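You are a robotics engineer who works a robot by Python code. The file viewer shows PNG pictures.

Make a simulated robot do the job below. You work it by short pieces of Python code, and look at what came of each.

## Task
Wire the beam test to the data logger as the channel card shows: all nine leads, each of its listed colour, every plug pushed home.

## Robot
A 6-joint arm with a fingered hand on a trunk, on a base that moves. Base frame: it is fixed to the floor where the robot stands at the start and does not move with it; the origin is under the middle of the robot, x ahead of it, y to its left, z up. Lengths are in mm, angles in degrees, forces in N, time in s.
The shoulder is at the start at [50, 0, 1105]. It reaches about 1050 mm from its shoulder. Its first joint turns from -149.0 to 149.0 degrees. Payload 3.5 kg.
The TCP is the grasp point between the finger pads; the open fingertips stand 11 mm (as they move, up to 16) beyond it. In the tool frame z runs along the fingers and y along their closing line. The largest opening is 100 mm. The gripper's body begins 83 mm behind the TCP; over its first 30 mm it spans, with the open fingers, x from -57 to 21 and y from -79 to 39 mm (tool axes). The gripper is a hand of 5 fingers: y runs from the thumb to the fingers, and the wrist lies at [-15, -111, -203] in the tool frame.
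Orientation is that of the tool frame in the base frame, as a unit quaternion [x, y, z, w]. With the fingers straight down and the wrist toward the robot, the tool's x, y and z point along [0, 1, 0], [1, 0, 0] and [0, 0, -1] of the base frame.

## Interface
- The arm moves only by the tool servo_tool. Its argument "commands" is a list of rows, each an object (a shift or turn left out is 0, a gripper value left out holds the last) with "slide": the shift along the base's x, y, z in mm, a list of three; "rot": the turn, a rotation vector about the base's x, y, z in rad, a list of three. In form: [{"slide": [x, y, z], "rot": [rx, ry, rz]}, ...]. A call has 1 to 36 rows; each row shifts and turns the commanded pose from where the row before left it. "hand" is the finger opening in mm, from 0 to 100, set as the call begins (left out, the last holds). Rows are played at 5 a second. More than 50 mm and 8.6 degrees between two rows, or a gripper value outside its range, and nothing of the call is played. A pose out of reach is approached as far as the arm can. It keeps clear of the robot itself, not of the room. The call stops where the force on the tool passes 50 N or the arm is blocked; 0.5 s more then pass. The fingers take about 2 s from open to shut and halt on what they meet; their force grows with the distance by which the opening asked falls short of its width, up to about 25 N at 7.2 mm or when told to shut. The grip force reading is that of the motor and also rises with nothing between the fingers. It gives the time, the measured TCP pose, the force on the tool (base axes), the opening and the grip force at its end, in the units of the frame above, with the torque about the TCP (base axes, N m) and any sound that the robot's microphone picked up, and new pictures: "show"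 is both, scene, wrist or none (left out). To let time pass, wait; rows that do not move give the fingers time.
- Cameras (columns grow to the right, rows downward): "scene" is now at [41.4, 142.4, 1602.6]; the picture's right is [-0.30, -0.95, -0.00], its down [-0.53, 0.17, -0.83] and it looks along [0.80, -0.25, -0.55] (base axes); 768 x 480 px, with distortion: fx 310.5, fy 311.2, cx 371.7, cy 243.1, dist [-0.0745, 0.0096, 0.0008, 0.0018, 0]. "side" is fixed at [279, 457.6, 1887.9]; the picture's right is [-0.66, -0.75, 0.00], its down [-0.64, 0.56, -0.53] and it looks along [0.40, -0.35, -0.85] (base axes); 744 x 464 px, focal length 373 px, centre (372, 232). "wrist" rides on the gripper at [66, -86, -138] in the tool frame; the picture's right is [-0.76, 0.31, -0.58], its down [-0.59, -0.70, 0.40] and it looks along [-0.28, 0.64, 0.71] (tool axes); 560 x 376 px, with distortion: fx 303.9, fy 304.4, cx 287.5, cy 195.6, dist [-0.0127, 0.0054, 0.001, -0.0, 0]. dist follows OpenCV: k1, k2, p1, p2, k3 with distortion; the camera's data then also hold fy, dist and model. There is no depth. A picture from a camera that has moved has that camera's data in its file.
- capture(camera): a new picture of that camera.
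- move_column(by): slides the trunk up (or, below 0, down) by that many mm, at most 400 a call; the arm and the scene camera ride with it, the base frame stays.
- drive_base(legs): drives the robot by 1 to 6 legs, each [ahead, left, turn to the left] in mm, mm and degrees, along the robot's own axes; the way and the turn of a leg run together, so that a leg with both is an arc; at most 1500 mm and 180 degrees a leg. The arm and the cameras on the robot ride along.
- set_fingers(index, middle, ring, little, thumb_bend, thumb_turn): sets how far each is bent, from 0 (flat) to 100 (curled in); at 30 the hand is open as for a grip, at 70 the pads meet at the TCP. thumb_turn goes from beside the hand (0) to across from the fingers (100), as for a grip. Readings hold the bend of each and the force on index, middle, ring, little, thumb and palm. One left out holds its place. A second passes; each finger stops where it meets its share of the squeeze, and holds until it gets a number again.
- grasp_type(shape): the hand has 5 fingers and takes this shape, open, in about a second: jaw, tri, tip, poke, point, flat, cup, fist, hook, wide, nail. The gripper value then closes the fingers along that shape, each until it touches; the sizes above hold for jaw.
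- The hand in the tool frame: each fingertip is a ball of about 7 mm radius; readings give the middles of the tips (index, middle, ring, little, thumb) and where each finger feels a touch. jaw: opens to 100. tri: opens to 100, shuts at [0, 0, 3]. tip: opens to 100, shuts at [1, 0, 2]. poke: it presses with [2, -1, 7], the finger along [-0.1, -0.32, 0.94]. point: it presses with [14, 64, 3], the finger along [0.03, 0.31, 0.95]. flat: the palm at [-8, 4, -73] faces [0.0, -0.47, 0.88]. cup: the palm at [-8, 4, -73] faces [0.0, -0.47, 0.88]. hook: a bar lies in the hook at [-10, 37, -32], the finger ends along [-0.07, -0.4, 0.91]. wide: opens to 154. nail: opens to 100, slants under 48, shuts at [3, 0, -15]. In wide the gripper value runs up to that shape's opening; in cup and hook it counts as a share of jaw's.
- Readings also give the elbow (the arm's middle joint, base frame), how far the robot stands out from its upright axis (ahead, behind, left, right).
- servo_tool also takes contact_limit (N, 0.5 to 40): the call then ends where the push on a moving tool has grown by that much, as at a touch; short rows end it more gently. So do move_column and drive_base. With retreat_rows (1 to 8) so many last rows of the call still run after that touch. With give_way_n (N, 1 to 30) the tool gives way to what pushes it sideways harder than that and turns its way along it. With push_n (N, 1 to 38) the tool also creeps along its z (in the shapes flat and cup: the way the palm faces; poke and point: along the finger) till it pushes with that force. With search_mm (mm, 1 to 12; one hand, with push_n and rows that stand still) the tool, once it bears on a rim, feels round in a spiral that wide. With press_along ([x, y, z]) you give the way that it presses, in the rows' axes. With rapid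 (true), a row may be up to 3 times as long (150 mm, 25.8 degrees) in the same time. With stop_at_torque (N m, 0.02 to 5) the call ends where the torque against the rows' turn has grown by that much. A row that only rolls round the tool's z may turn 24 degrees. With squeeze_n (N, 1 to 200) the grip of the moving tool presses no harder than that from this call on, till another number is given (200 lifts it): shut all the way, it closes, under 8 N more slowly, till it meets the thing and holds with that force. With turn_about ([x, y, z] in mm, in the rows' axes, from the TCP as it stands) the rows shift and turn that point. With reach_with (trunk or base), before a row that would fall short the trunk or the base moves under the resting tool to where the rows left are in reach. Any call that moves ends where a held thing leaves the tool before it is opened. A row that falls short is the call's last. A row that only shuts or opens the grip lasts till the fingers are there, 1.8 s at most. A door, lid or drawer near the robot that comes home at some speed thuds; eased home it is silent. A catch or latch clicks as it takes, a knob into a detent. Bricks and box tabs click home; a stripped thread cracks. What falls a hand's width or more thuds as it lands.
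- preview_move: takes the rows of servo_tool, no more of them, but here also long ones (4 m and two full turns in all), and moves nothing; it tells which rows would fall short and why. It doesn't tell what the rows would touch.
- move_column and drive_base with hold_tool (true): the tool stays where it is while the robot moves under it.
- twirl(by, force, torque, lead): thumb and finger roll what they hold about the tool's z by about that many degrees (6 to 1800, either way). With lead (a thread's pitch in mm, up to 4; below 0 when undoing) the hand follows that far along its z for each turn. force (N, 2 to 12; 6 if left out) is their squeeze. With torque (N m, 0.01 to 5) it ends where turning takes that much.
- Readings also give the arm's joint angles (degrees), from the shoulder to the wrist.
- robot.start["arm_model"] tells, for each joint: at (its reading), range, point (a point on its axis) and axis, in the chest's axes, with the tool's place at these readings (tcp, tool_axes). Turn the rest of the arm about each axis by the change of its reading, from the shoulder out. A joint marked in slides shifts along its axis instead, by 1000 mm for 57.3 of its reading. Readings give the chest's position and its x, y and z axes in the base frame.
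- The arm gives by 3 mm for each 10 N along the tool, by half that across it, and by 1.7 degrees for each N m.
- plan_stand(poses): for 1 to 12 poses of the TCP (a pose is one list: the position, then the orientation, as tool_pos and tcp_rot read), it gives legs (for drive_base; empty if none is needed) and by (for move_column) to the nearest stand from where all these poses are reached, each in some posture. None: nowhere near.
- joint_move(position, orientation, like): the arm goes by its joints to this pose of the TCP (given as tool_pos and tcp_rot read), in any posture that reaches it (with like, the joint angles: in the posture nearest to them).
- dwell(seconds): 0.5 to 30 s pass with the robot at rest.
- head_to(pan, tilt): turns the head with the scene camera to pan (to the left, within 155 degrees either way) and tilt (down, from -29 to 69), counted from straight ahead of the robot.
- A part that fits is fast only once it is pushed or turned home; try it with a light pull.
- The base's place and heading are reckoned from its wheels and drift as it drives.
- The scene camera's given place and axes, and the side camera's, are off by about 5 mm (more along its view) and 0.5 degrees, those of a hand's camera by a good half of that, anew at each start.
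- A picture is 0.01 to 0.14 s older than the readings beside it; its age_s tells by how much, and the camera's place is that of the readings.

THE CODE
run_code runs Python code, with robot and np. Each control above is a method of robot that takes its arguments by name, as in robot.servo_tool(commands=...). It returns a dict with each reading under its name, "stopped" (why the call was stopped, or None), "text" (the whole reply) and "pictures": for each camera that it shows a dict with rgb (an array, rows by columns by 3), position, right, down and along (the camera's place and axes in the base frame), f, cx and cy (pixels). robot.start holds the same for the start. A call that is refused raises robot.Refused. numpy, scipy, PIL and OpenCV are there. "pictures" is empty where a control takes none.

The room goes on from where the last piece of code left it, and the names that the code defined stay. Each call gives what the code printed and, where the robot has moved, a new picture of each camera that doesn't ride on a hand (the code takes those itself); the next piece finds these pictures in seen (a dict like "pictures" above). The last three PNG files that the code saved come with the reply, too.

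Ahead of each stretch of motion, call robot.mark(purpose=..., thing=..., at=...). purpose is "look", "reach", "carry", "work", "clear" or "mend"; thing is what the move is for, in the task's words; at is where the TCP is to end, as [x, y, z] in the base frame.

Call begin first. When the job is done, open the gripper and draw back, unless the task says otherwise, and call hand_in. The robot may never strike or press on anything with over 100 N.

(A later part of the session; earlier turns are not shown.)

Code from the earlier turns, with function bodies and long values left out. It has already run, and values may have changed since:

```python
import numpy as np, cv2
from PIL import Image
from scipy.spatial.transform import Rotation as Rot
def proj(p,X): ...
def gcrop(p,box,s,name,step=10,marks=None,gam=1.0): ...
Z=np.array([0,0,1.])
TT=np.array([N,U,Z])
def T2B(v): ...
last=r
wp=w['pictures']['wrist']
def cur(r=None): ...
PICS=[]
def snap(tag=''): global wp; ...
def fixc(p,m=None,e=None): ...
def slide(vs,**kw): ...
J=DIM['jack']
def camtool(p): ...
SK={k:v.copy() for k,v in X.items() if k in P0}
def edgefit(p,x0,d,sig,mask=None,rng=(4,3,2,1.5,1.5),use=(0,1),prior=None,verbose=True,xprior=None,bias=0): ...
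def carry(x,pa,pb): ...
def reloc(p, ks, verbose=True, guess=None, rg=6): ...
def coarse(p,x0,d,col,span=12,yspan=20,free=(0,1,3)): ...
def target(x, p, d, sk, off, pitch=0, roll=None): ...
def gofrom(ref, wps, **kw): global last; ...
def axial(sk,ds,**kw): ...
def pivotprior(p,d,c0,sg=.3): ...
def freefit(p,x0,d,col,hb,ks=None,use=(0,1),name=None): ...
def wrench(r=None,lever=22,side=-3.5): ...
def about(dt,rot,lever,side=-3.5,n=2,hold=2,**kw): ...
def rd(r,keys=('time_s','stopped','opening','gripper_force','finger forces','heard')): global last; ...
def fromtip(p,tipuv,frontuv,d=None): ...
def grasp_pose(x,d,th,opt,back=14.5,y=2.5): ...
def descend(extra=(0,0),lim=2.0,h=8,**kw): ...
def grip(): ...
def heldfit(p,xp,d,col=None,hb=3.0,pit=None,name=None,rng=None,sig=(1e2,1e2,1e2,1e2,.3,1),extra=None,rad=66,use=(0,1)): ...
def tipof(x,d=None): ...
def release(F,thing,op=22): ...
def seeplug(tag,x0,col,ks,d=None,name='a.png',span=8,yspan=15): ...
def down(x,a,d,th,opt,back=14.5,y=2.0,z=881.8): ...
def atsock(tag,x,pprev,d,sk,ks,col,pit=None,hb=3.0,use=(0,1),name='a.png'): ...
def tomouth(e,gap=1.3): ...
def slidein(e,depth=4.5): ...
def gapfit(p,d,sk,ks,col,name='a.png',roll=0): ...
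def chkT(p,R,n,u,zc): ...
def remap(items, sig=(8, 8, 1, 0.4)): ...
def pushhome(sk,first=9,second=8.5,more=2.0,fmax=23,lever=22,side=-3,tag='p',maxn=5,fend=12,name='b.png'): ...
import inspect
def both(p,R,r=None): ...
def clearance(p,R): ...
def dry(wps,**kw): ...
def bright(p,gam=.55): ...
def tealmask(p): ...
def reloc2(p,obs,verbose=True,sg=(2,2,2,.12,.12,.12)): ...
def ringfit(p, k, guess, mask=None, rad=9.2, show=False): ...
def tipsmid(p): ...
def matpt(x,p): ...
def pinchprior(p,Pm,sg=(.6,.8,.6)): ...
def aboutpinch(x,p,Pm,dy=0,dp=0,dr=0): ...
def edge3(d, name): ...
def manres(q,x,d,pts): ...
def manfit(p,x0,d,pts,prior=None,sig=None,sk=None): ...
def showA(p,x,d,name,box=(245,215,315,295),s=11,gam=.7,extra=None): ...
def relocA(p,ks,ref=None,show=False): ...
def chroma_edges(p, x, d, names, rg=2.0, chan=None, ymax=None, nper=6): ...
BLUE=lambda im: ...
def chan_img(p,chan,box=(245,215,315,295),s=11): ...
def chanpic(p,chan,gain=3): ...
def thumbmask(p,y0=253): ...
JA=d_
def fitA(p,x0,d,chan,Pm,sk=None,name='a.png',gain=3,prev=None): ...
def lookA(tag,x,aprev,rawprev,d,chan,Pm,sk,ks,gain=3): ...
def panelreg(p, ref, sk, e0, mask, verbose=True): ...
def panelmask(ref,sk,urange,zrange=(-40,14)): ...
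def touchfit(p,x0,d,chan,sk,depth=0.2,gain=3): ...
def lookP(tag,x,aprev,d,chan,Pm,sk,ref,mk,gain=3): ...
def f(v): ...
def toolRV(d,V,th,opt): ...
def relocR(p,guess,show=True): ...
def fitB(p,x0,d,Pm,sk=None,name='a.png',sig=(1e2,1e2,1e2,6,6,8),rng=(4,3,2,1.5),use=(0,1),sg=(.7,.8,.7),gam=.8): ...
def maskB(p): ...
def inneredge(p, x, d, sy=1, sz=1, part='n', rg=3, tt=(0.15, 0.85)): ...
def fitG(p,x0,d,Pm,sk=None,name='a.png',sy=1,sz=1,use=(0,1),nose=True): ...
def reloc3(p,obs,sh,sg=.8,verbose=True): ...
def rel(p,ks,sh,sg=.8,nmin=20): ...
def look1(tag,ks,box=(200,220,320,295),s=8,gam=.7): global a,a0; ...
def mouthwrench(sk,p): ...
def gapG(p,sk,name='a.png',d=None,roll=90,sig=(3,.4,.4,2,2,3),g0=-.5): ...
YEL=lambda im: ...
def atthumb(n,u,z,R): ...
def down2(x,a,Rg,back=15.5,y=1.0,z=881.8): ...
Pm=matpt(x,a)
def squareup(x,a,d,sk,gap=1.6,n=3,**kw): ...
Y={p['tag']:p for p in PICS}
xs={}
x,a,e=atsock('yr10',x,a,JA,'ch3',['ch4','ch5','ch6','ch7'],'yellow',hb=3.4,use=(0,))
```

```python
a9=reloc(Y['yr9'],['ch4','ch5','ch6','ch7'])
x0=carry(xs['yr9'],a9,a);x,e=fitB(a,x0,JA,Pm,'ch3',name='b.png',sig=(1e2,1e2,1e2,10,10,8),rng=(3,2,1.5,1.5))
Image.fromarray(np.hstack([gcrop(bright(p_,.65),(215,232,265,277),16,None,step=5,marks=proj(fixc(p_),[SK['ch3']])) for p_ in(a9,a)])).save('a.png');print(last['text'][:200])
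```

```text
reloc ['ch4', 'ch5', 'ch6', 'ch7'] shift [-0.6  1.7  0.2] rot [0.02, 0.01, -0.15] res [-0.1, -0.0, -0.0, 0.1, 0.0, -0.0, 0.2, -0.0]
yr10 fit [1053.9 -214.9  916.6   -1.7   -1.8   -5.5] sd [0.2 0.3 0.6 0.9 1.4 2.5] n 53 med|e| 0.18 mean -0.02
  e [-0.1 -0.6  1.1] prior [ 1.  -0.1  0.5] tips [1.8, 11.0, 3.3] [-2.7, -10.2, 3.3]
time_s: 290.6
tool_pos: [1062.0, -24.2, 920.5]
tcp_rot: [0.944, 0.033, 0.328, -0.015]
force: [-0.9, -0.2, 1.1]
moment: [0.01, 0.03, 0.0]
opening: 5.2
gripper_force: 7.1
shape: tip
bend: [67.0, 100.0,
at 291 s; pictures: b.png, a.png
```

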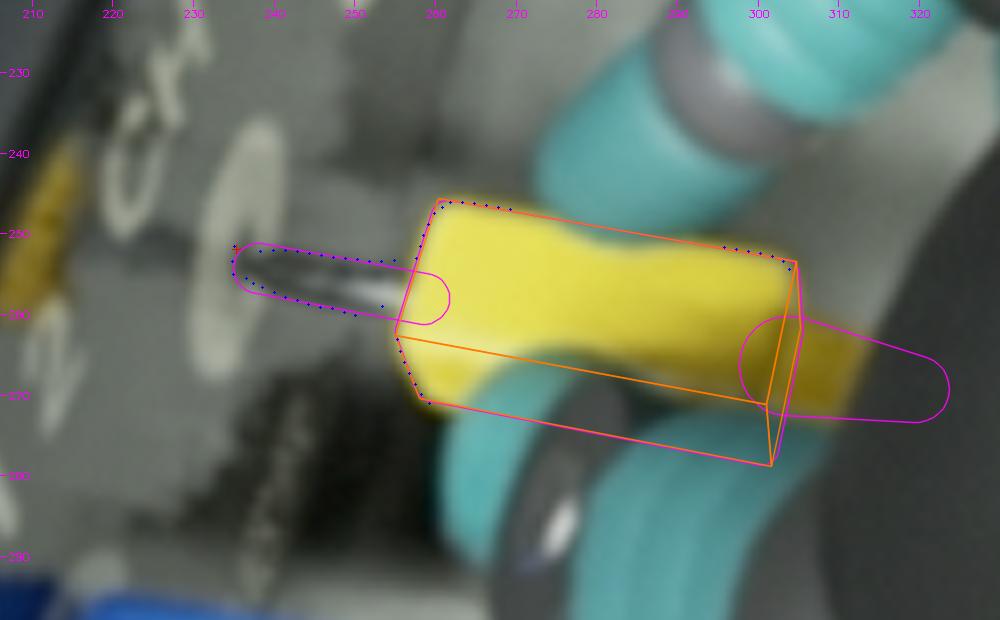

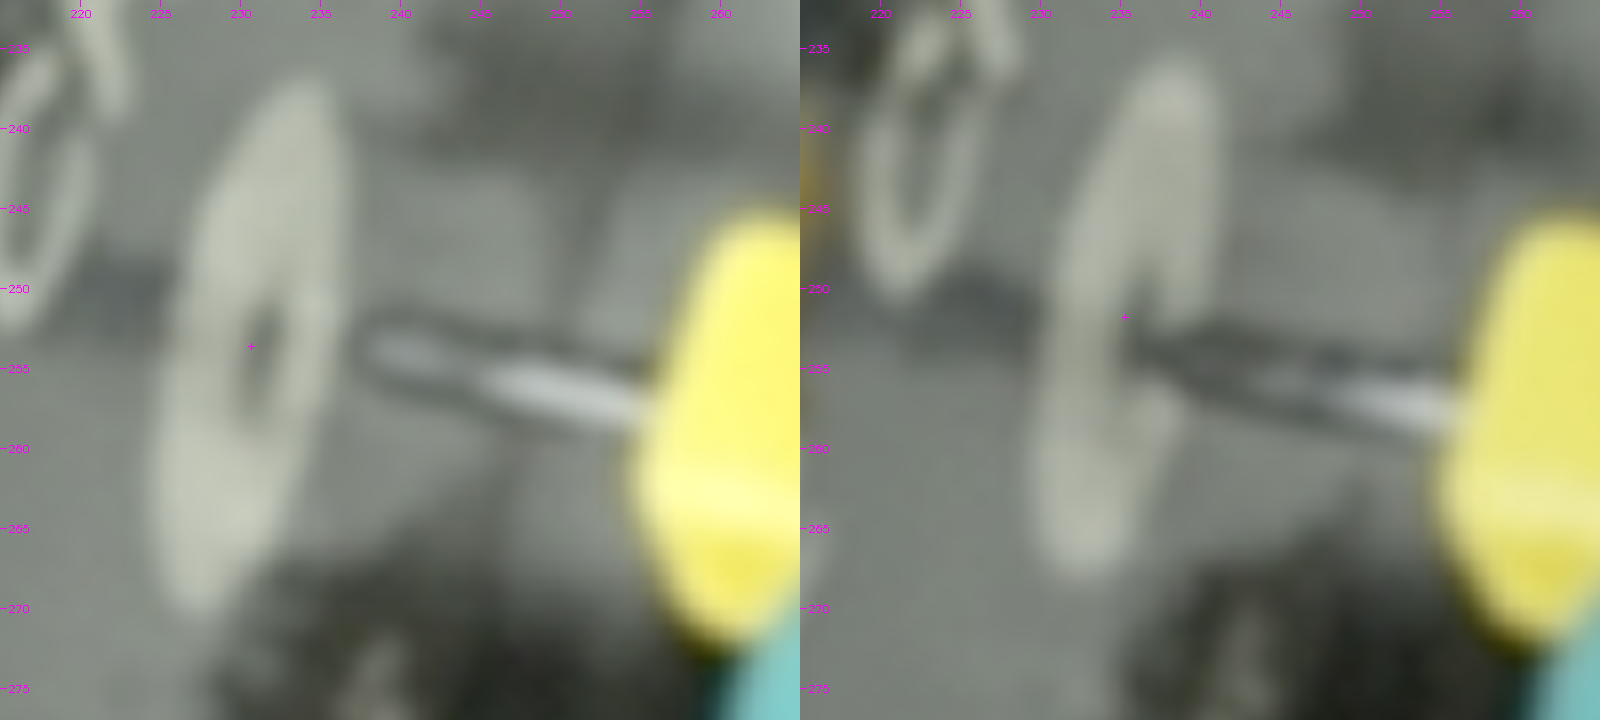

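```python
slide([[-.9,-.6,.1],[0,-.7,.2],[1.9,0,0],[1.9,0,0],[1.9,0,0]],contact_limit=2.5)
ap=a;a=reloc(snap('yr11'),['ch4','ch5','ch6','ch7']);x,e=fitB(a,carry(x,ap,a),JA,Pm,'ch3',name='a.png',use=(0,),rng=(3,2,1.5,1.5),sig=(1e2,1e2,1e2,3,2,4))
```

```text
time_s:292.1 | stopped:stopped in row 5: the force on the tool chan | opening:2.3 | gripper_force:6.9 | finger forces:[8.3, 0.0, 0.1, 0.0, 8.3, 0.0]
   table [1040.3 -218.1  920.7] F [ 0.2  1.1 -0.2] M [-0.025, -0.026, 0.03]
reloc ['ch4', 'ch5', 'ch6', 'ch7'] shift [0.  3.3 0.4] rot [0.03, 0.01, -0.21] res [-0.2, 0.0, -0.0, 0.0, 0.1, -0.1, 0.1, 0.1]
yr11 fit [1054.1 -215.   916.9   -1.2   -2.7   -7.1] sd [0.2 0.4 0.7 1.  1.6 2.2] n 25 med|e| 0.14 mean -0.06
  e [-0.3 -0.6  1. ] prior [-0.1 -0.5  0.4] tips [2.5, 9.0, 2.0] [-2.4, -11.0, 3.2]
at 292 s; pictures: scene, side, a.png
```

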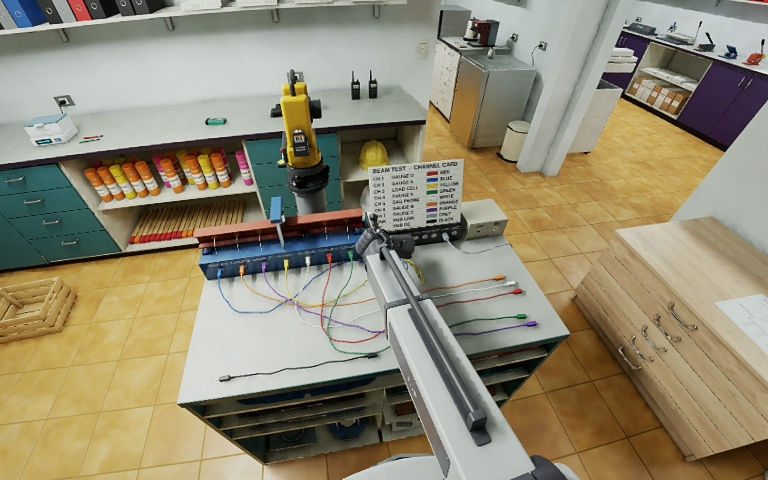

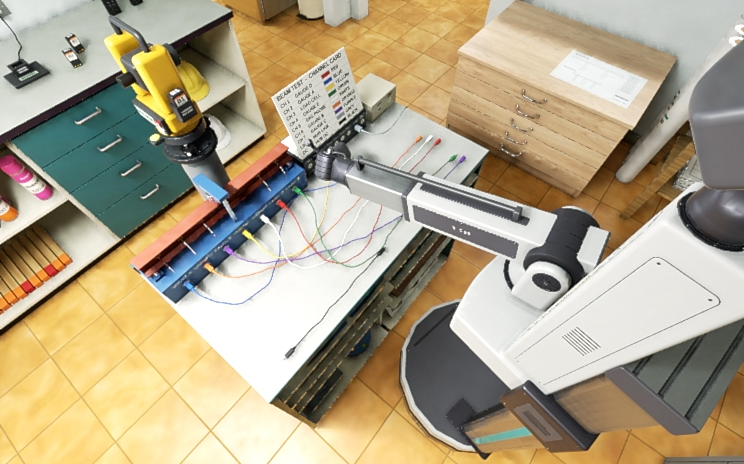

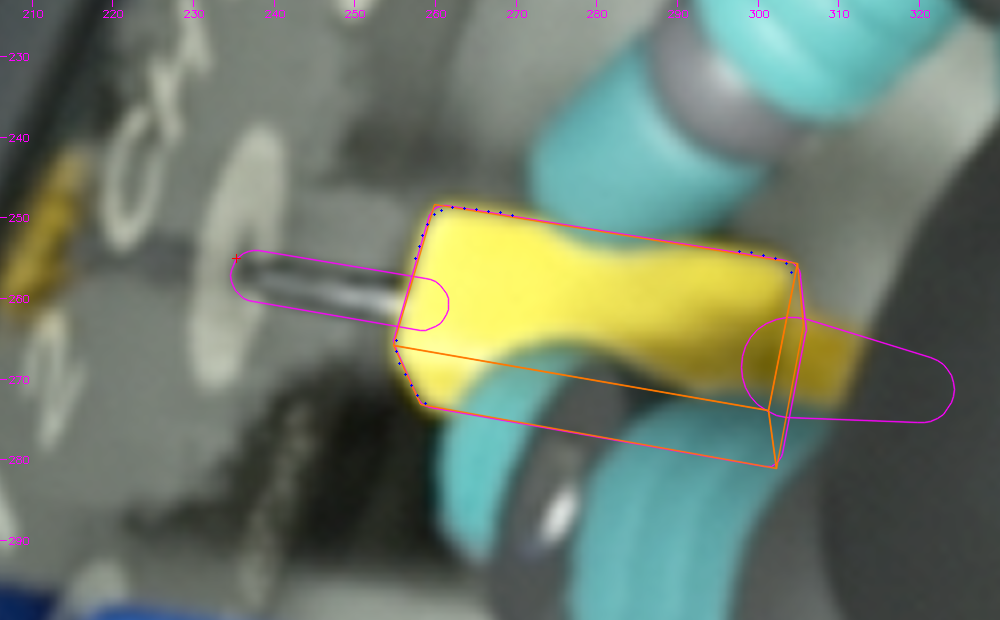

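```python
robot.mark(purpose='mend',thing='yellow lead, right plug',at=list(cur()[0]+T2B([-2,-1,.5])))
slide([[-2,0,0],[0,-1.0,.5]])
ap=a;a=reloc(snap('yr12'),['ch4','ch5','ch6','ch7']);x,e=fitB(a,carry(x,ap,a),JA,Pm,'ch3',name='b.png',rng=(3,2,1.5,1.5),sig=(1e2,1e2,1e2,5,5,6))
Image.fromarray(np.hstack([gcrop(bright(p_,.65),(215,232,265,277),16,None,step=5,marks=proj(fixc(p_),[SK['ch3']])) for p_ in(ap,a)])).save('a.png')
```

```text
time_s:292.8 | opening:2.3 | gripper_force:5.7 | finger forces:[7.2, 0.0, 0.0, 0.0, 7.2, 0.0]
   table [1037.7 -220.3  922. ] F [ 1.   0.  -0.3] M [0.041, 0.003, -0.04]
reloc ['ch4', 'ch5', 'ch6', 'ch7'] shift [-0.2  3.5  0.2] rot [0.02, 0.01, -0.17] res [-0.1, 0.0, -0.0, -0.0, 0.0, 0.1, 0.2, -0.1]
yr12 fit [1052.4 -215.5  918.4   -0.6   -2.2   -9.1] sd [0.2 0.3 0.6 0.8 1.2 2.1] n 55 med|e| 0.18 mean -0.07
  e [ 1.4 -0.3 -0.6] prior [ 0.7 -1.3  1.1] tips [1.7, 10.5, 2.0] [-2.4, -11.0, 3.2]
at 293 s; pictures: scene, side, b.png, a.png
```

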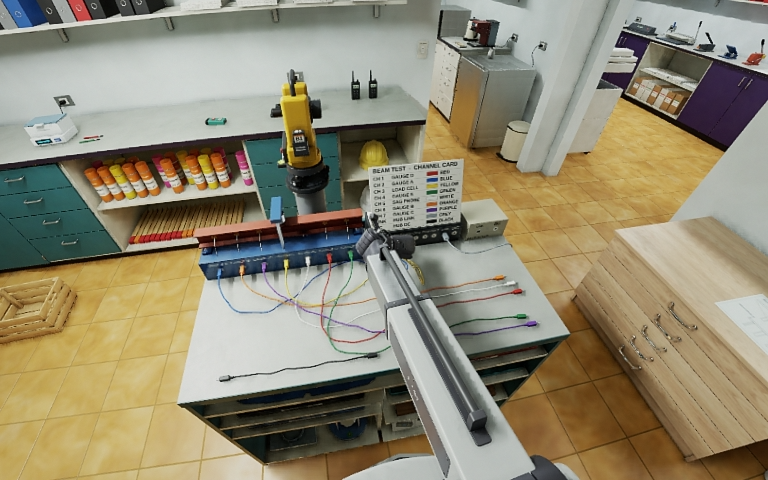

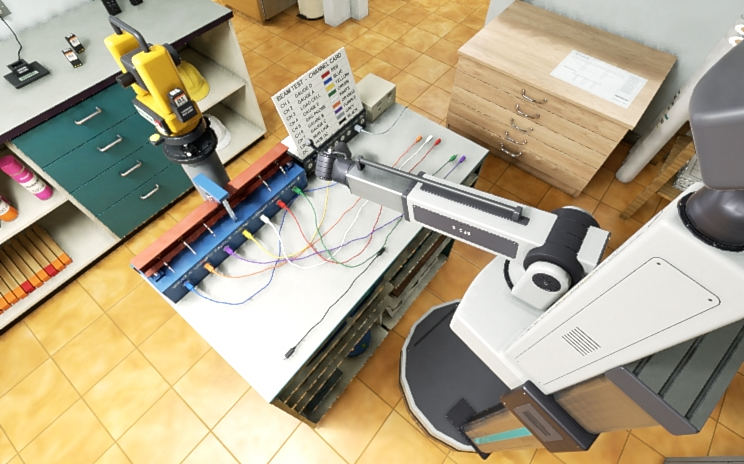

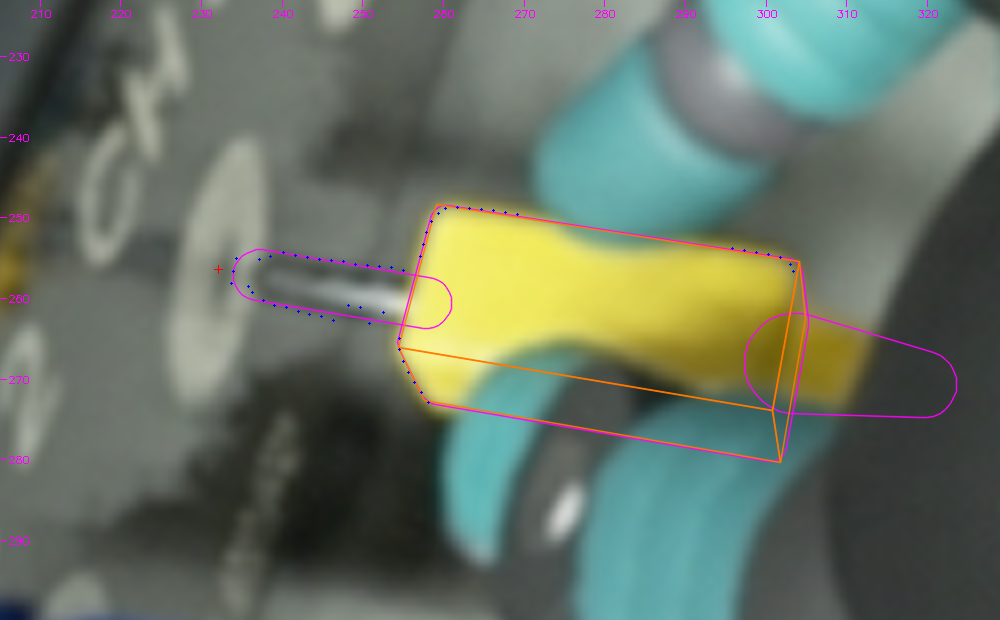

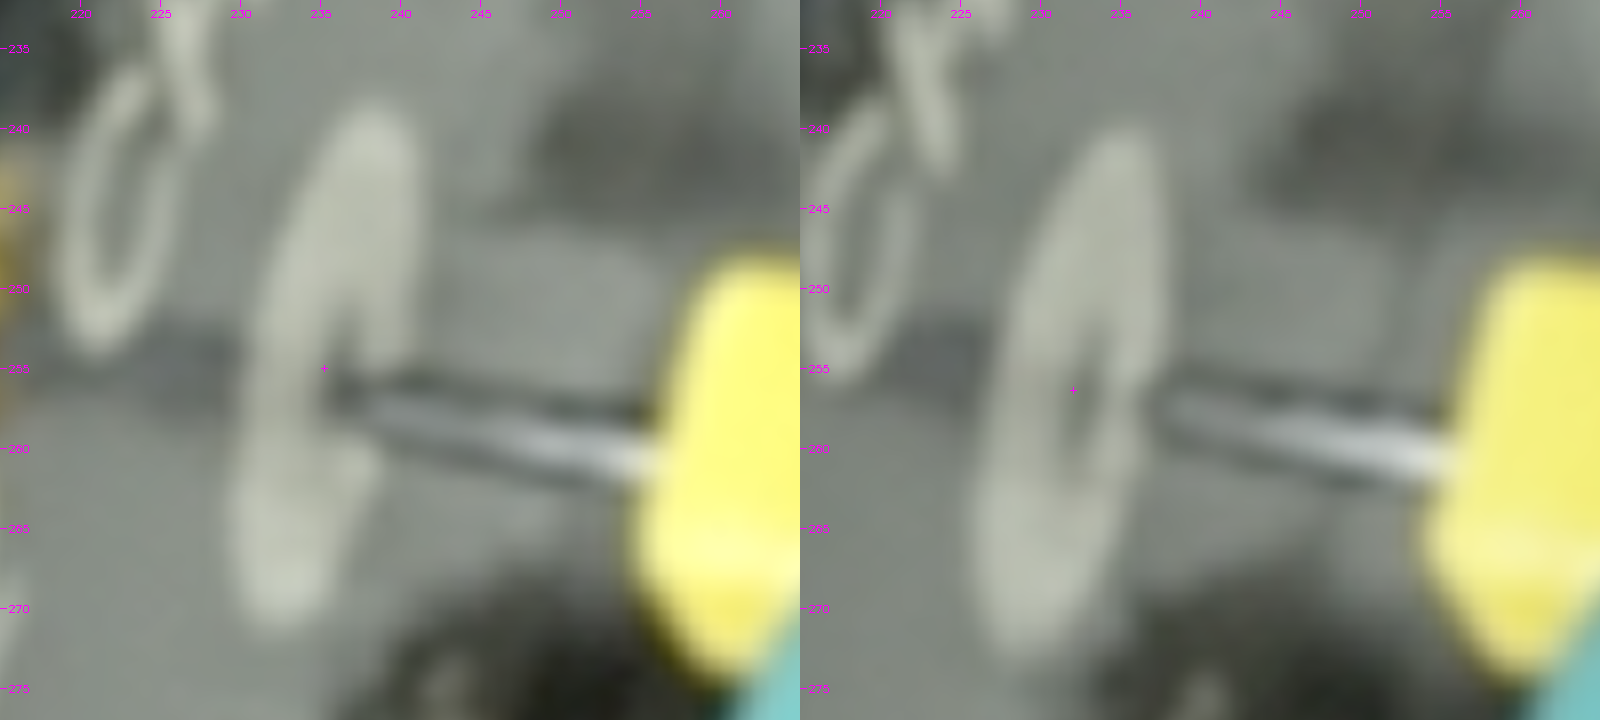

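```python
robot.mark(purpose='work',thing='yellow lead, right plug',at=list(cur()[0]+T2B([16,0,0])))
slide([[1.4,-.1,-.1],[1.5,0,0],[1.5,0,0],[1.5,0,0]],contact_limit=2.5)
ap=a;a=reloc(snap('yr13'),['ch4','ch5','ch6','ch7']);x,e=fitB(a,carry(x,ap,a),JA,Pm,'ch3',name='a.png',use=(0,),rng=(3,2,1.5,1.5),sig=(1e2,1e2,1e2,3,2,4))
```

```text
time_s:294.0 | stopped:stopped in row 4: the force on the tool chan | opening:2.3 | gripper_force:5.3 | finger forces:[7.3, 0.0, 0.0, 0.1, 7.3, 0.0]
   table [1039.4 -219.7  921.6] F [-1.3 -0.7  0.8] M [0.018, -0.013, 0.02]
reloc ['ch4', 'ch5', 'ch6', 'ch7'] shift [0.2 2.8 1.2] rot [0.02, -0.0, -0.14] res [-0.2, 0.1, -0.0, -0.1, 0.1, -0.1, 0.1, 0.1]
yr13 fit [1054.  -216.3  917.1    0.3   -2.7   -9.9] sd [0.2 0.4 0.7 1.  1.5 2.1] n 24 med|e| 0.12 mean -0.11
  e [-0.2  0.3  0.7] prior [ 0.2 -1.2  0.7] tips [1.7, 10.5, 2.0] [-2.4, -11.0, 3.2]
at 294 s; pictures: scene, side, a.png
```

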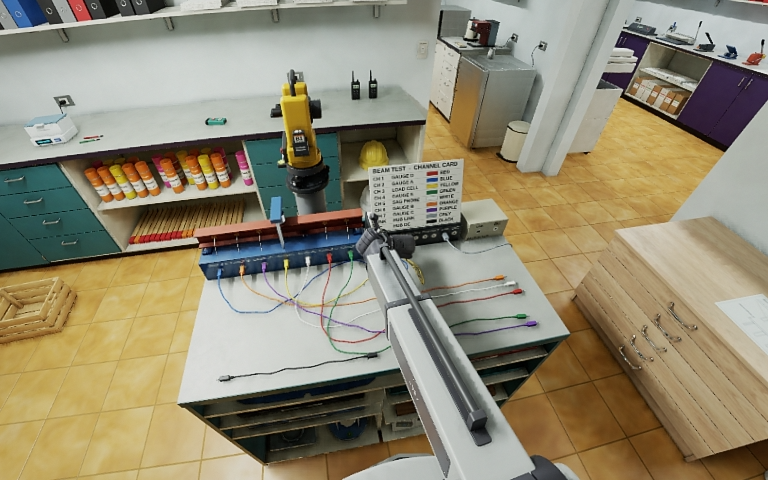

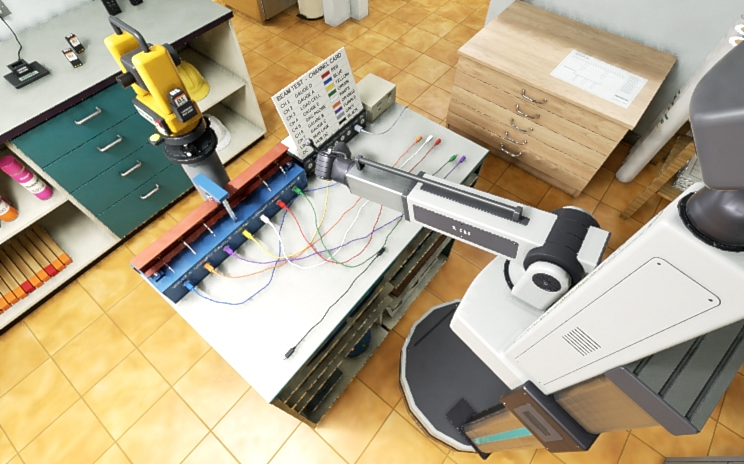

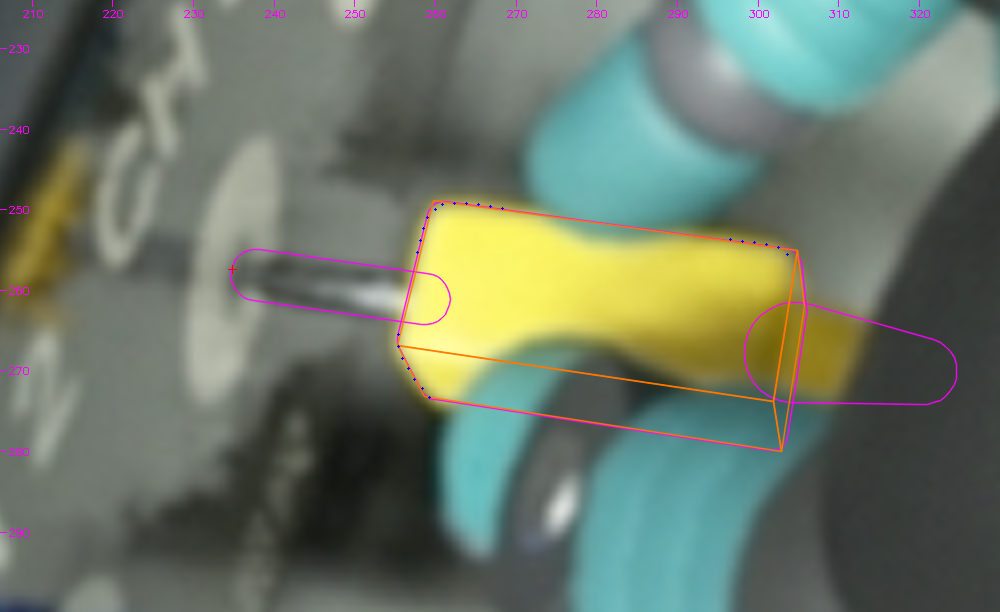

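```python
import io,contextlib
def quiet(f,*a_,**k):
    with contextlib.redirect_stdout(io.StringIO()): return f(*a_,**k)
def nominal(p,back=14.5,th=40):
    tp,tR=camtool(p);d=tR@np.array([np.cos(np.radians(th)),0,np.sin(np.radians(th))]);v=TT@d
    return np.r_[TT@(tp+tR@tipsmid(p)+d*back-Z*1.2),np.degrees(np.arctan2(v[1],v[0])),np.degrees(np.arcsin(v[2])),0]
def freefit(p,col,Pm_=None,x0=None):
    x0=nominal(p) if x0 is None else x0
    if col: x0=coarse(p,x0,J,col,span=3,yspan=8)
    x0,_=quiet(edgefit,bright(p,.8),x0,JA,(1e2,1e2,.1,1e2,.1,3),rng=(3,2),mask=maskB(p))
    if Pm_ is None: Pm_=matpt(x0,p);Pm_[1]=0
    x,_=quiet(fitB,p,x0,JA,Pm_,None,name=None,sig=(1e2,1e2,1e2,10,10,8),rng=(2,1.5,1.5));return x,Pm_
for col,t0,ts in[('green','g2',('g4','g5','g6')),('red','r2',('r3','r4','r5')),('purple','p2',('p3','p4')),('orange','o3',('o4','o5')),('yellow','yr7',('yr9','yr10','yr12','yr13'))]:
    Y={p['tag']:p for p in PICS};p_=Y[t0];tp,tR=camtool(p_)
    x0=coarse(p_,nominal(p_),J,col,span=4,yspan=10);x0[2]=tp[2]-3.0;x0,_=quiet(edgefit,bright(p_,.8),x0,JA,(1e2,1e2,.05,1e2,.1,3),rng=(3,2,1.5),mask=maskB(p_));Pm_=matpt(x0,p_);py=Pm_[1];Pm_[1]=0
    xf,_=freefit(p_,None,Pm_,x0);print(col,'Pm',Pm_,round(py,1),'table free pitch',round(xf[4],1))
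    for t in ts:
        p_=Y[t];xx,_=freefit(p_,col if col!='yellow' else None,Pm_,None if col!='yellow' else carry(x,a,p_));tp,tR=camtool(p_)
        print('   ',t,'pitch',round(xx[4],1),'hand pitch',round(nominal(p_)[4],1),'tip under tcp',round(tp[2]-tipof(xx,JA)[2],1),'tcp z',round(tp[2],1),'roll',round(xx[5]))
```

```text
green Pm [-12.5   0.    1.7] -0.5 table free pitch -0.4
    g4 pitch 0.9 hand pitch 0.2 tip under tcp 2.0 tcp z 921.6 roll -3
    g5 pitch 11.5 hand pitch 0.1 tip under tcp -2.7 tcp z 918.2 roll -1
    g6 pitch 13.9 hand pitch 0.2 tip under tcp -3.9 tcp z 919.5 roll -1
red Pm [-11.3   0.    2.8] -0.2 table free pitch -1.1
    r3 pitch -0.4 hand pitch 0.3 tip under tcp 3.6 tcp z 920.6 roll -2
    r4 pitch -1.6 hand pitch 0.3 tip under tcp 3.2 tcp z 918.4 roll -1
    r5 pitch 3.7 hand pitch 0.3 tip under tcp 0.8 tcp z 921.3 roll 1
purple Pm [-13.   0.   2.] -1.1 table free pitch -1.5
    p3 pitch -2.1 hand pitch 0.2 tip under tcp 4.2 tcp z 919.5 roll -1
    p4 pitch -4.8 hand pitch 0.2 tip under tcp 5.3 tcp z 918.7 roll 4
orange Pm [-13.3   0.    2. ] -0.9 table free pitch -3.6
    o4 pitch -0.3 hand pitch 0.4 tip under tcp 3.5 tcp z 918.4 roll -1
    o5 pitch 2.8 hand pitch 0.4 tip under tcp 2.0 tcp z 921.0 roll 2
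yellow Pm [-12.7   0.    1.7] -0.1 table free pitch -2.2
    yr9 pitch -5.1 hand pitch -1.6 tip under tcp 7.0 tcp z 920.9 roll -7
    yr10 pitch 0.3 hand pitch -1.5 tip under tcp 4.5 tcp z 921.4 roll -17
    yr12 pitch -2.1 hand pitch -1.5 tip under tcp 5.2 tcp z 923.0 roll -9
    yr13 pitch -1.6 hand pitch -1.6 tip under tcp 5.0 tcp z 920.8 roll -11
at 294 s; pictures: none, as the robot has not moved
```

```python
slide([[-2.0,0,0],[0,-.9,-1.5],[0,0,0],[1.6,0,0],[1.6,0,0],[1.6,0,0],[1.6,0,0]],contact_limit=3)
ap=a;a=reloc(snap('yr14'),['ch4','ch5','ch6','ch7']);x,e=fitB(a,carry(x,ap,a),JA,Pm,'ch3',name='a.png',use=(0,),rng=(3,2,1.5,1.5),sig=(1e2,1e2,1e2,3,2,4));print(TT@camtool(a)[0])
```

```text
time_s:295.9 | stopped:stopped in row 7: the force on the tool chan | opening:6.5 | gripper_force:8.1 | finger forces:[8.5, 0.0, 0.1, 0.1, 8.8, 0.0]
   table [1041.3 -221.1  919.3] F [-1.1  0.1  0.9] M [0.01, -0.002, -0.04]
reloc ['ch4', 'ch5', 'ch6', 'ch7'] shift [-0.   1.9  1. ] rot [0.01, -0.0, -0.31] res [-0.2, 0.1, -0.0, -0.1, 0.1, -0.0, 0.1, 0.0]
yr14 fit [1054.  -218.2  915.2    1.5   -3.4   -8.7] sd [0.2 0.4 0.7 1.1 1.6 2.4] n 22 med|e| 0.1 mean -0.02
  e [-0.2  1.9  2.8] prior [-1.1 -0.5 -0.2] tips [2.1, 11.2, 3.3] [-2.2, -9.4, 3.6]
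[1040.1 -217.7  920.8]
at 296 s; pictures: scene, side, a.png
```

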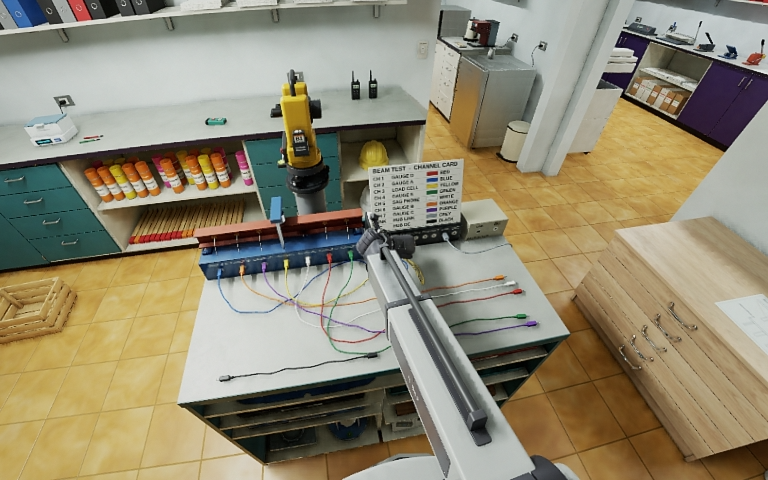

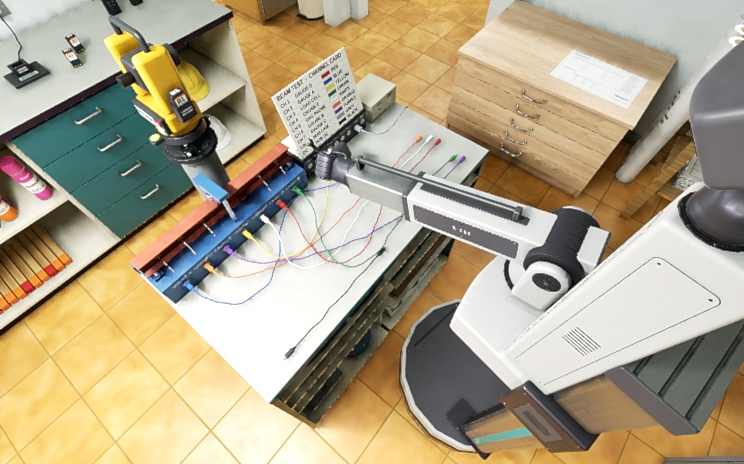

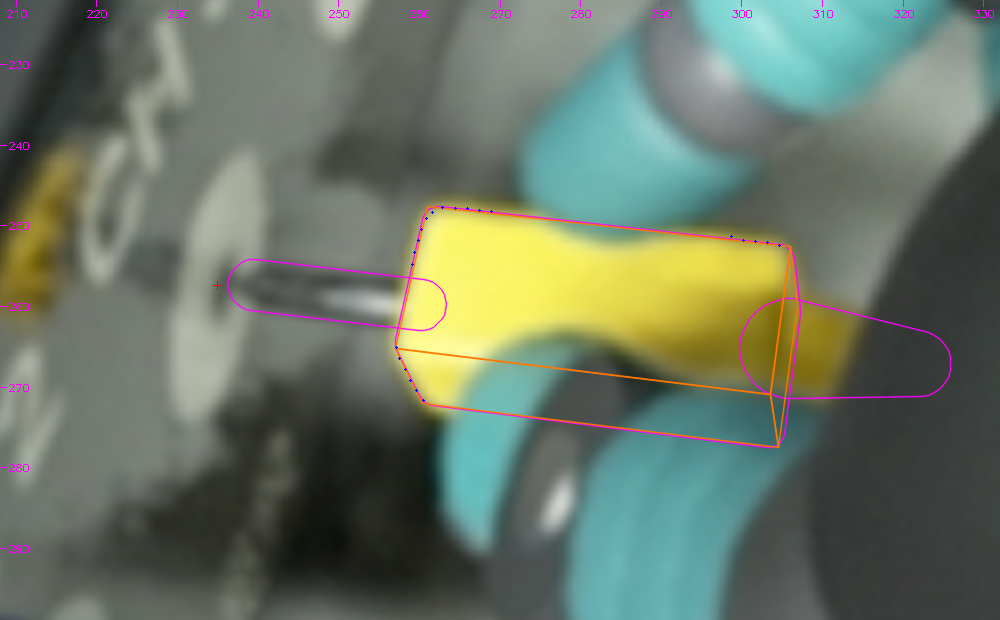

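```python
robot.mark(purpose='mend',thing='yellow lead, right plug',at=list(cur()[0]+T2B([-2.5,2,1.5])))
w_=T2B([0,-np.radians(4.5),0])
r=robot.servo_tool(commands=[{'slide':[float(v) for v in T2B([-2.6,0,0])]},{'slide':[float(v) for v in T2B([0,1.1,.7])],'rot':[float(v) for v in w_/2]},{'slide':[float(v) for v in T2B([0,1.1,.7])],'rot':[float(v) for v in w_/2]},{'slide':[0,0,0]}],squeeze_n=25);rd(r)
ap=a;a=reloc(snap('yr15'),['ch4','ch5','ch6','ch7']);x,e=fitB(a,carry(x,ap,a),JA,Pm,'ch3',name='b.png',rng=(3,2,1.5,1.5),sig=(1e2,1e2,1e2,6,6,6));print(TT@camtool(a)[0],nominal(a))
Image.fromarray(np.hstack([gcrop(bright(p_,.65),(215,232,265,277),16,None,step=5,marks=proj(fixc(p_),[SK['ch3']])) for p_ in(ap,a)])).save('a.png')
```

```text
time_s:297.1 | opening:2.5 | gripper_force:10.9 | finger forces:[11.6, 0.0, 0.0, 0.0, 11.6, 0.0]
reloc ['ch4', 'ch5', 'ch6', 'ch7'] shift [-0.6  3.3  0.8] rot [0.01, 0.01, -0.24] res [-0.1, 0.0, -0.0, 0.0, 0.1, -0.0, 0.1, -0.0]
yr15 fit [1052.  -215.6  917.7    1.7    3.1  -10.6] sd [0.2 0.3 0.6 0.9 1.3 2.3] n 51 med|e| 0.28 mean 0.03
  e [ 1.8 -0.8 -1.3] prior [ 0.5 -0.5  0.7] tips [0.5, 9.6, 2.2] [-2.4, -9.2, 3.1]
[1037.5 -215.7  921.4] [1053.  -217.6  918.3   -6.5    2.9    0. ]
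at 297 s; pictures: scene, side, b.png, a.png
```

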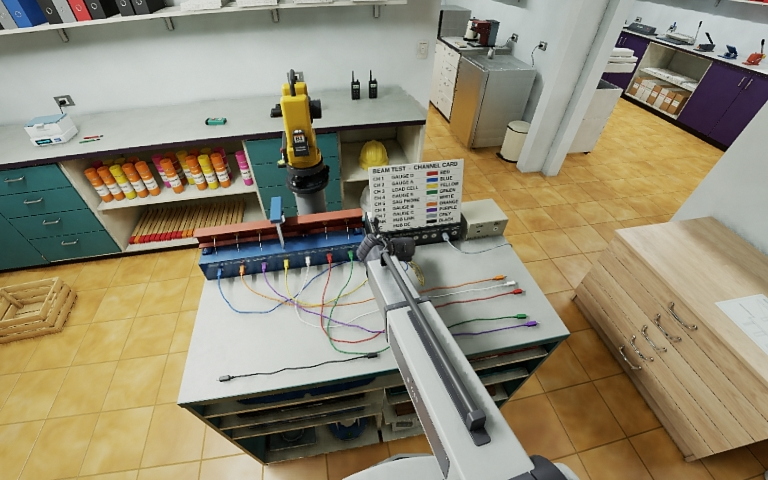

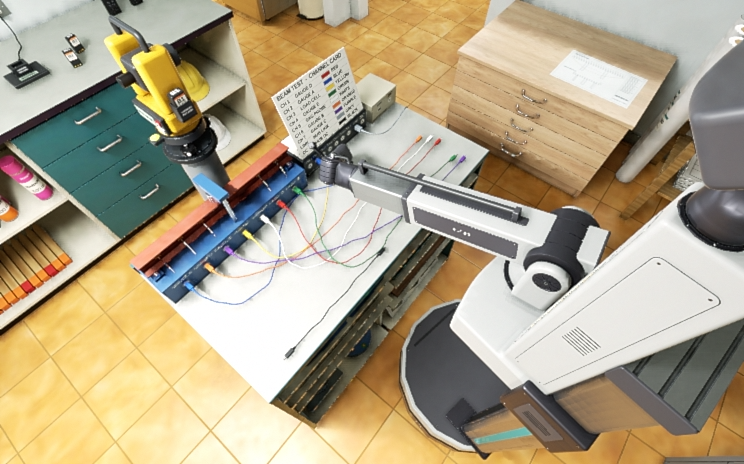

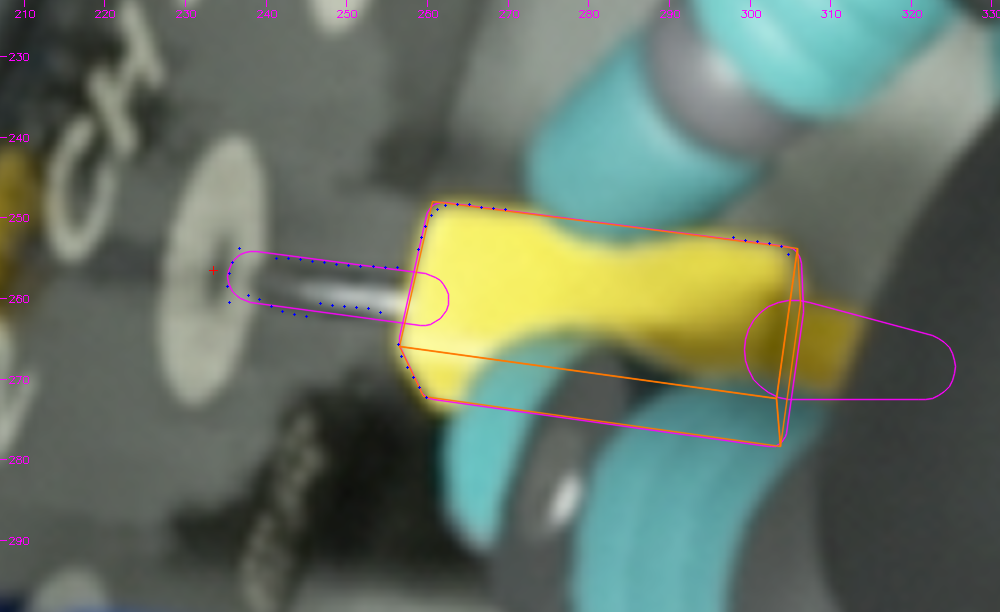

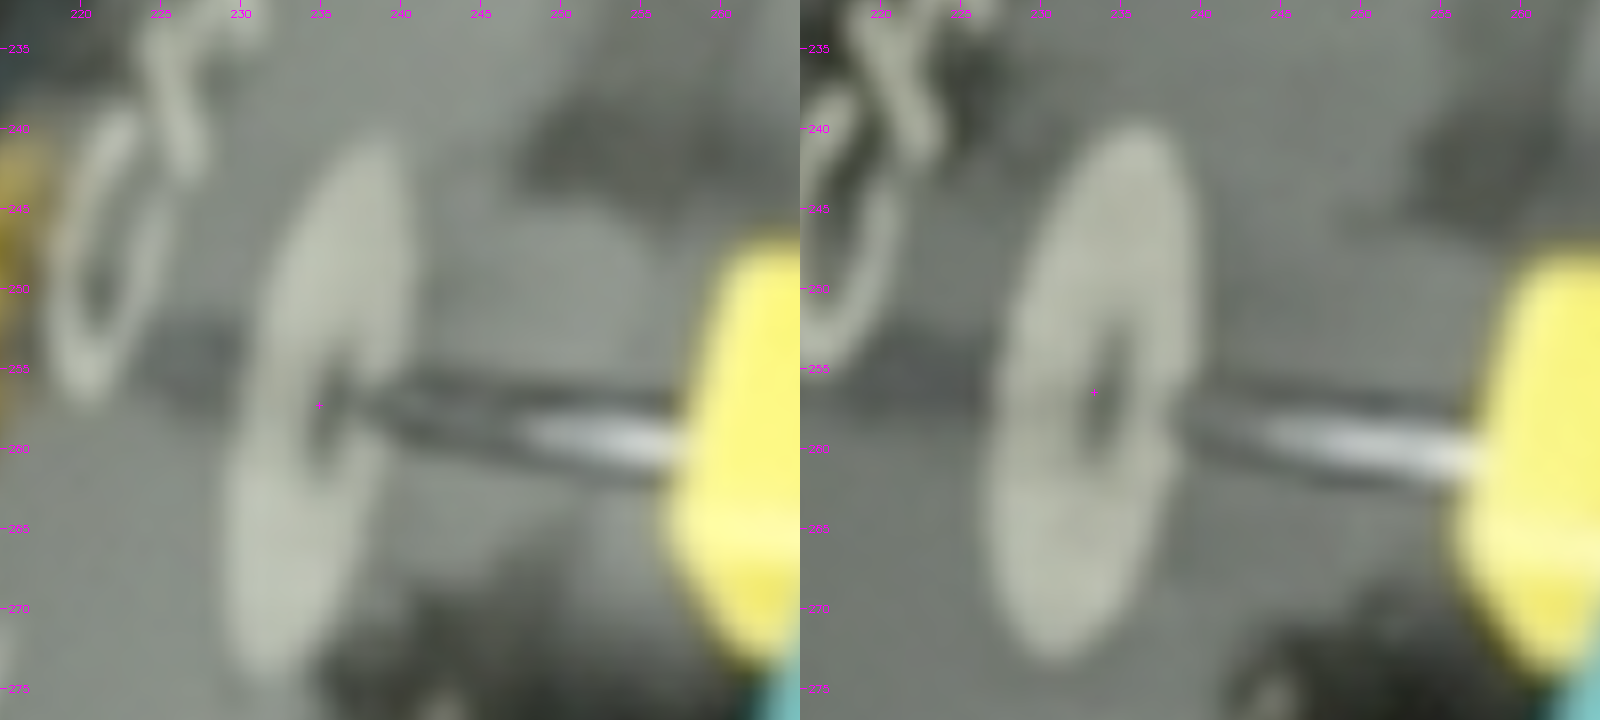

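```python
robot.mark(purpose='work',thing='yellow lead, right plug',at=list(cur()[0]+T2B([16,0,0])))
slide([[1.0,-.4,.4],[1.7,0,0],[1.7,0,0],[1.7,0,0]],contact_limit=3)
ap=a;a=reloc(snap('yr16'),['ch4','ch5','ch6','ch7']);x,e=fitB(a,carry(x,ap,a),JA,Pm,'ch3',name='a.png',use=(0,),rng=(3,2,1.5,1.5),sig=(1e2,1e2,1e2,3,2,4));print(TT@camtool(a)[0])
```

```text
time_s:298.2 | opening:2.5 | gripper_force:10.9 | finger forces:[11.6, 0.1, 0.0, 0.0, 12.2, 0.1]
   table [1044.3 -218.7  922.7] F [-1.7  0.3 -0.5] M [-0.018, 0.013, 0.0]
reloc ['ch4', 'ch5', 'ch6', 'ch7'] shift [-1.   3.1  0.3] rot [0.03, 0.02, -0.18] res [-0.2, 0.1, -0.0, 0.0, 0.1, -0.1, 0.1, 0.1]
yr16 fit [1056.5 -214.6  920.1    2.7    1.8  -10.7] sd [0.2 0.4 0.7 1.1 1.6 2.3] n 22 med|e| 0.17 mean -0.09
  e [-2.7 -2.  -3.3] prior [0.6 0.  0.3] tips [0.5, 9.6, 2.2] [-3.1, -10.4, 2.8]
[1042.5 -215.2  923.9]
at 298 s; pictures: scene, side, a.png
```

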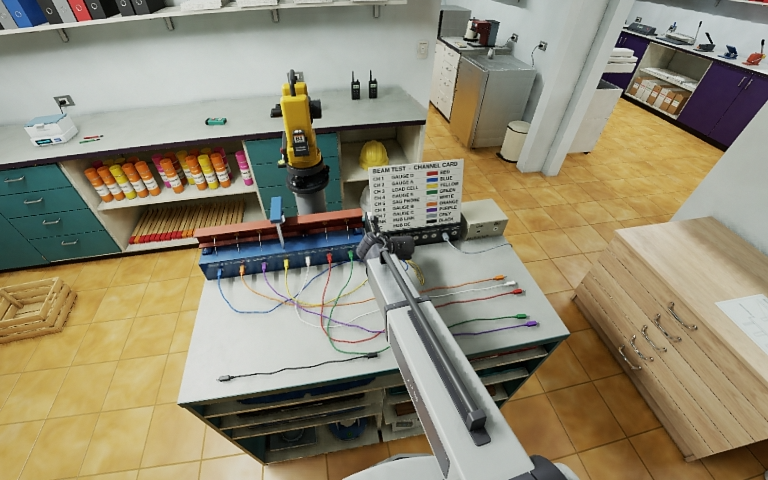

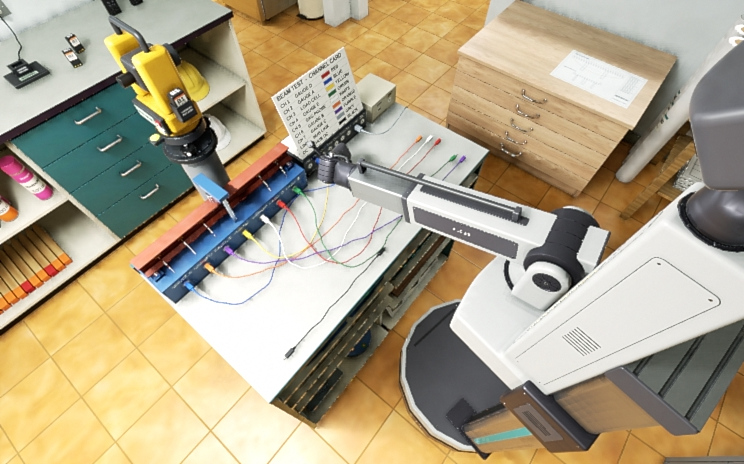

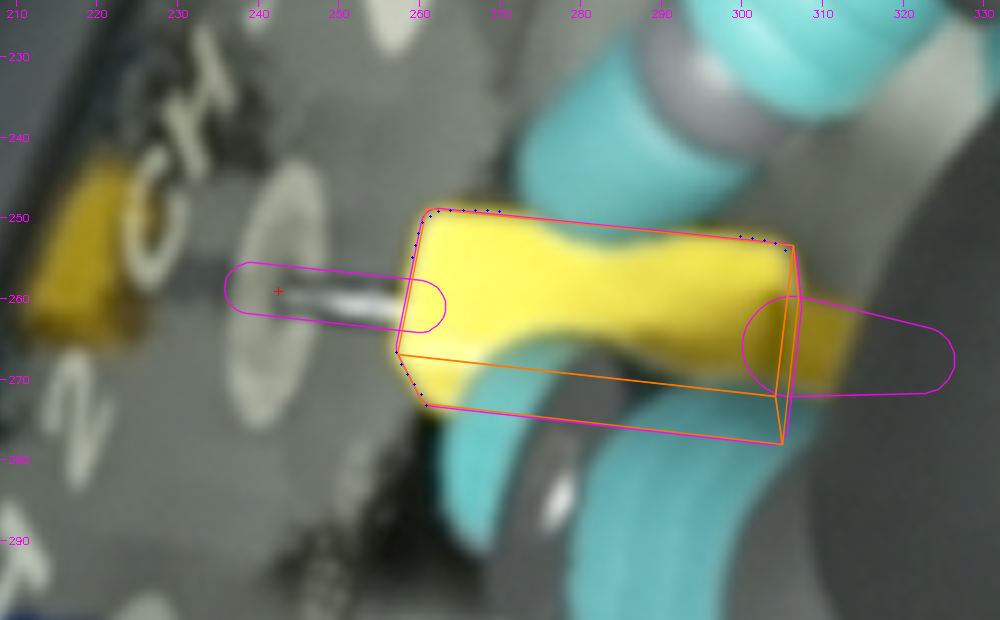

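```python
src=inspect.getsource(pushhome).replace("name='b.png'):","name='b.png',c0=(0,0,0),cmax=150):").replace("corr=np.zeros(3);ax","corr=np.array(c0,float);ax")
src=src.replace("if r['stopped'] or -F[0]>fmax: break","if r['stopped'] or -F[0]>fmax: break")
exec(src)
ok,F=pushhome('ch3',first=8.5,second=8,maxn=2,fmax=18,side=0,c0=(0,-.5,-1.8));print(ok,F)
gapfit(wp,J,'ch3',['ch4','ch5','ch6','ch7'],'yellow')
```

```text
time_s:299.4 | opening:0.4 | gripper_force:25.0 | finger forces:[25.3, 0.0, 0.0, 0.0, 24.3, 0.0]
   F [-8.2 -0.6  2.7] couple at mouth [ 29.   9. -79.]
   tips [2.2, 8.5, 1.8] [-5.6, -9.6, 3.5]
time_s:300.5 | opening:0.0 | gripper_force:24.4 | finger forces:[24.9, 0.0, 0.0, 0.0, 25.7, 0.0]
   F [-15.6   0.3   3.5] couple at mouth [  14.   44. -176.]
   tips [1.7, 7.8, 2.3] [-10.9, -7.9, 2.5]
time_s:301.1 | opening:0.0 | gripper_force:24.6 | finger forces:[25.0, 0.0, 0.0, 0.0, 26.1, 0.0]
   F [-18.1   0.2   4. ] couple at mouth [  13.   36. -114.]
   tips [1.7, 7.8, 2.3] [-10.5, -8.4, 2.0]
False [-18.1   0.2   4. ]
reloc ['ch4', 'ch5', 'ch6', 'ch7'] shift [-0.4  2.8 -0.5] rot [0.04, 0.02, -0.29] res [-0.1, 0.0, -0.0, -0.0, 0.0, 0.1, 0.2, -0.0]
p fit [1066.6 -215.   917.2   -2.4    0.5   -2.3] sd [0.3 0.7 0.2 1.8 1.5 4.6] n 18 med|e| 0.47 mean -0.17
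   gap ch3 1.7 side 0.9
at 301 s; pictures: scene, side, b.png, a.png
```

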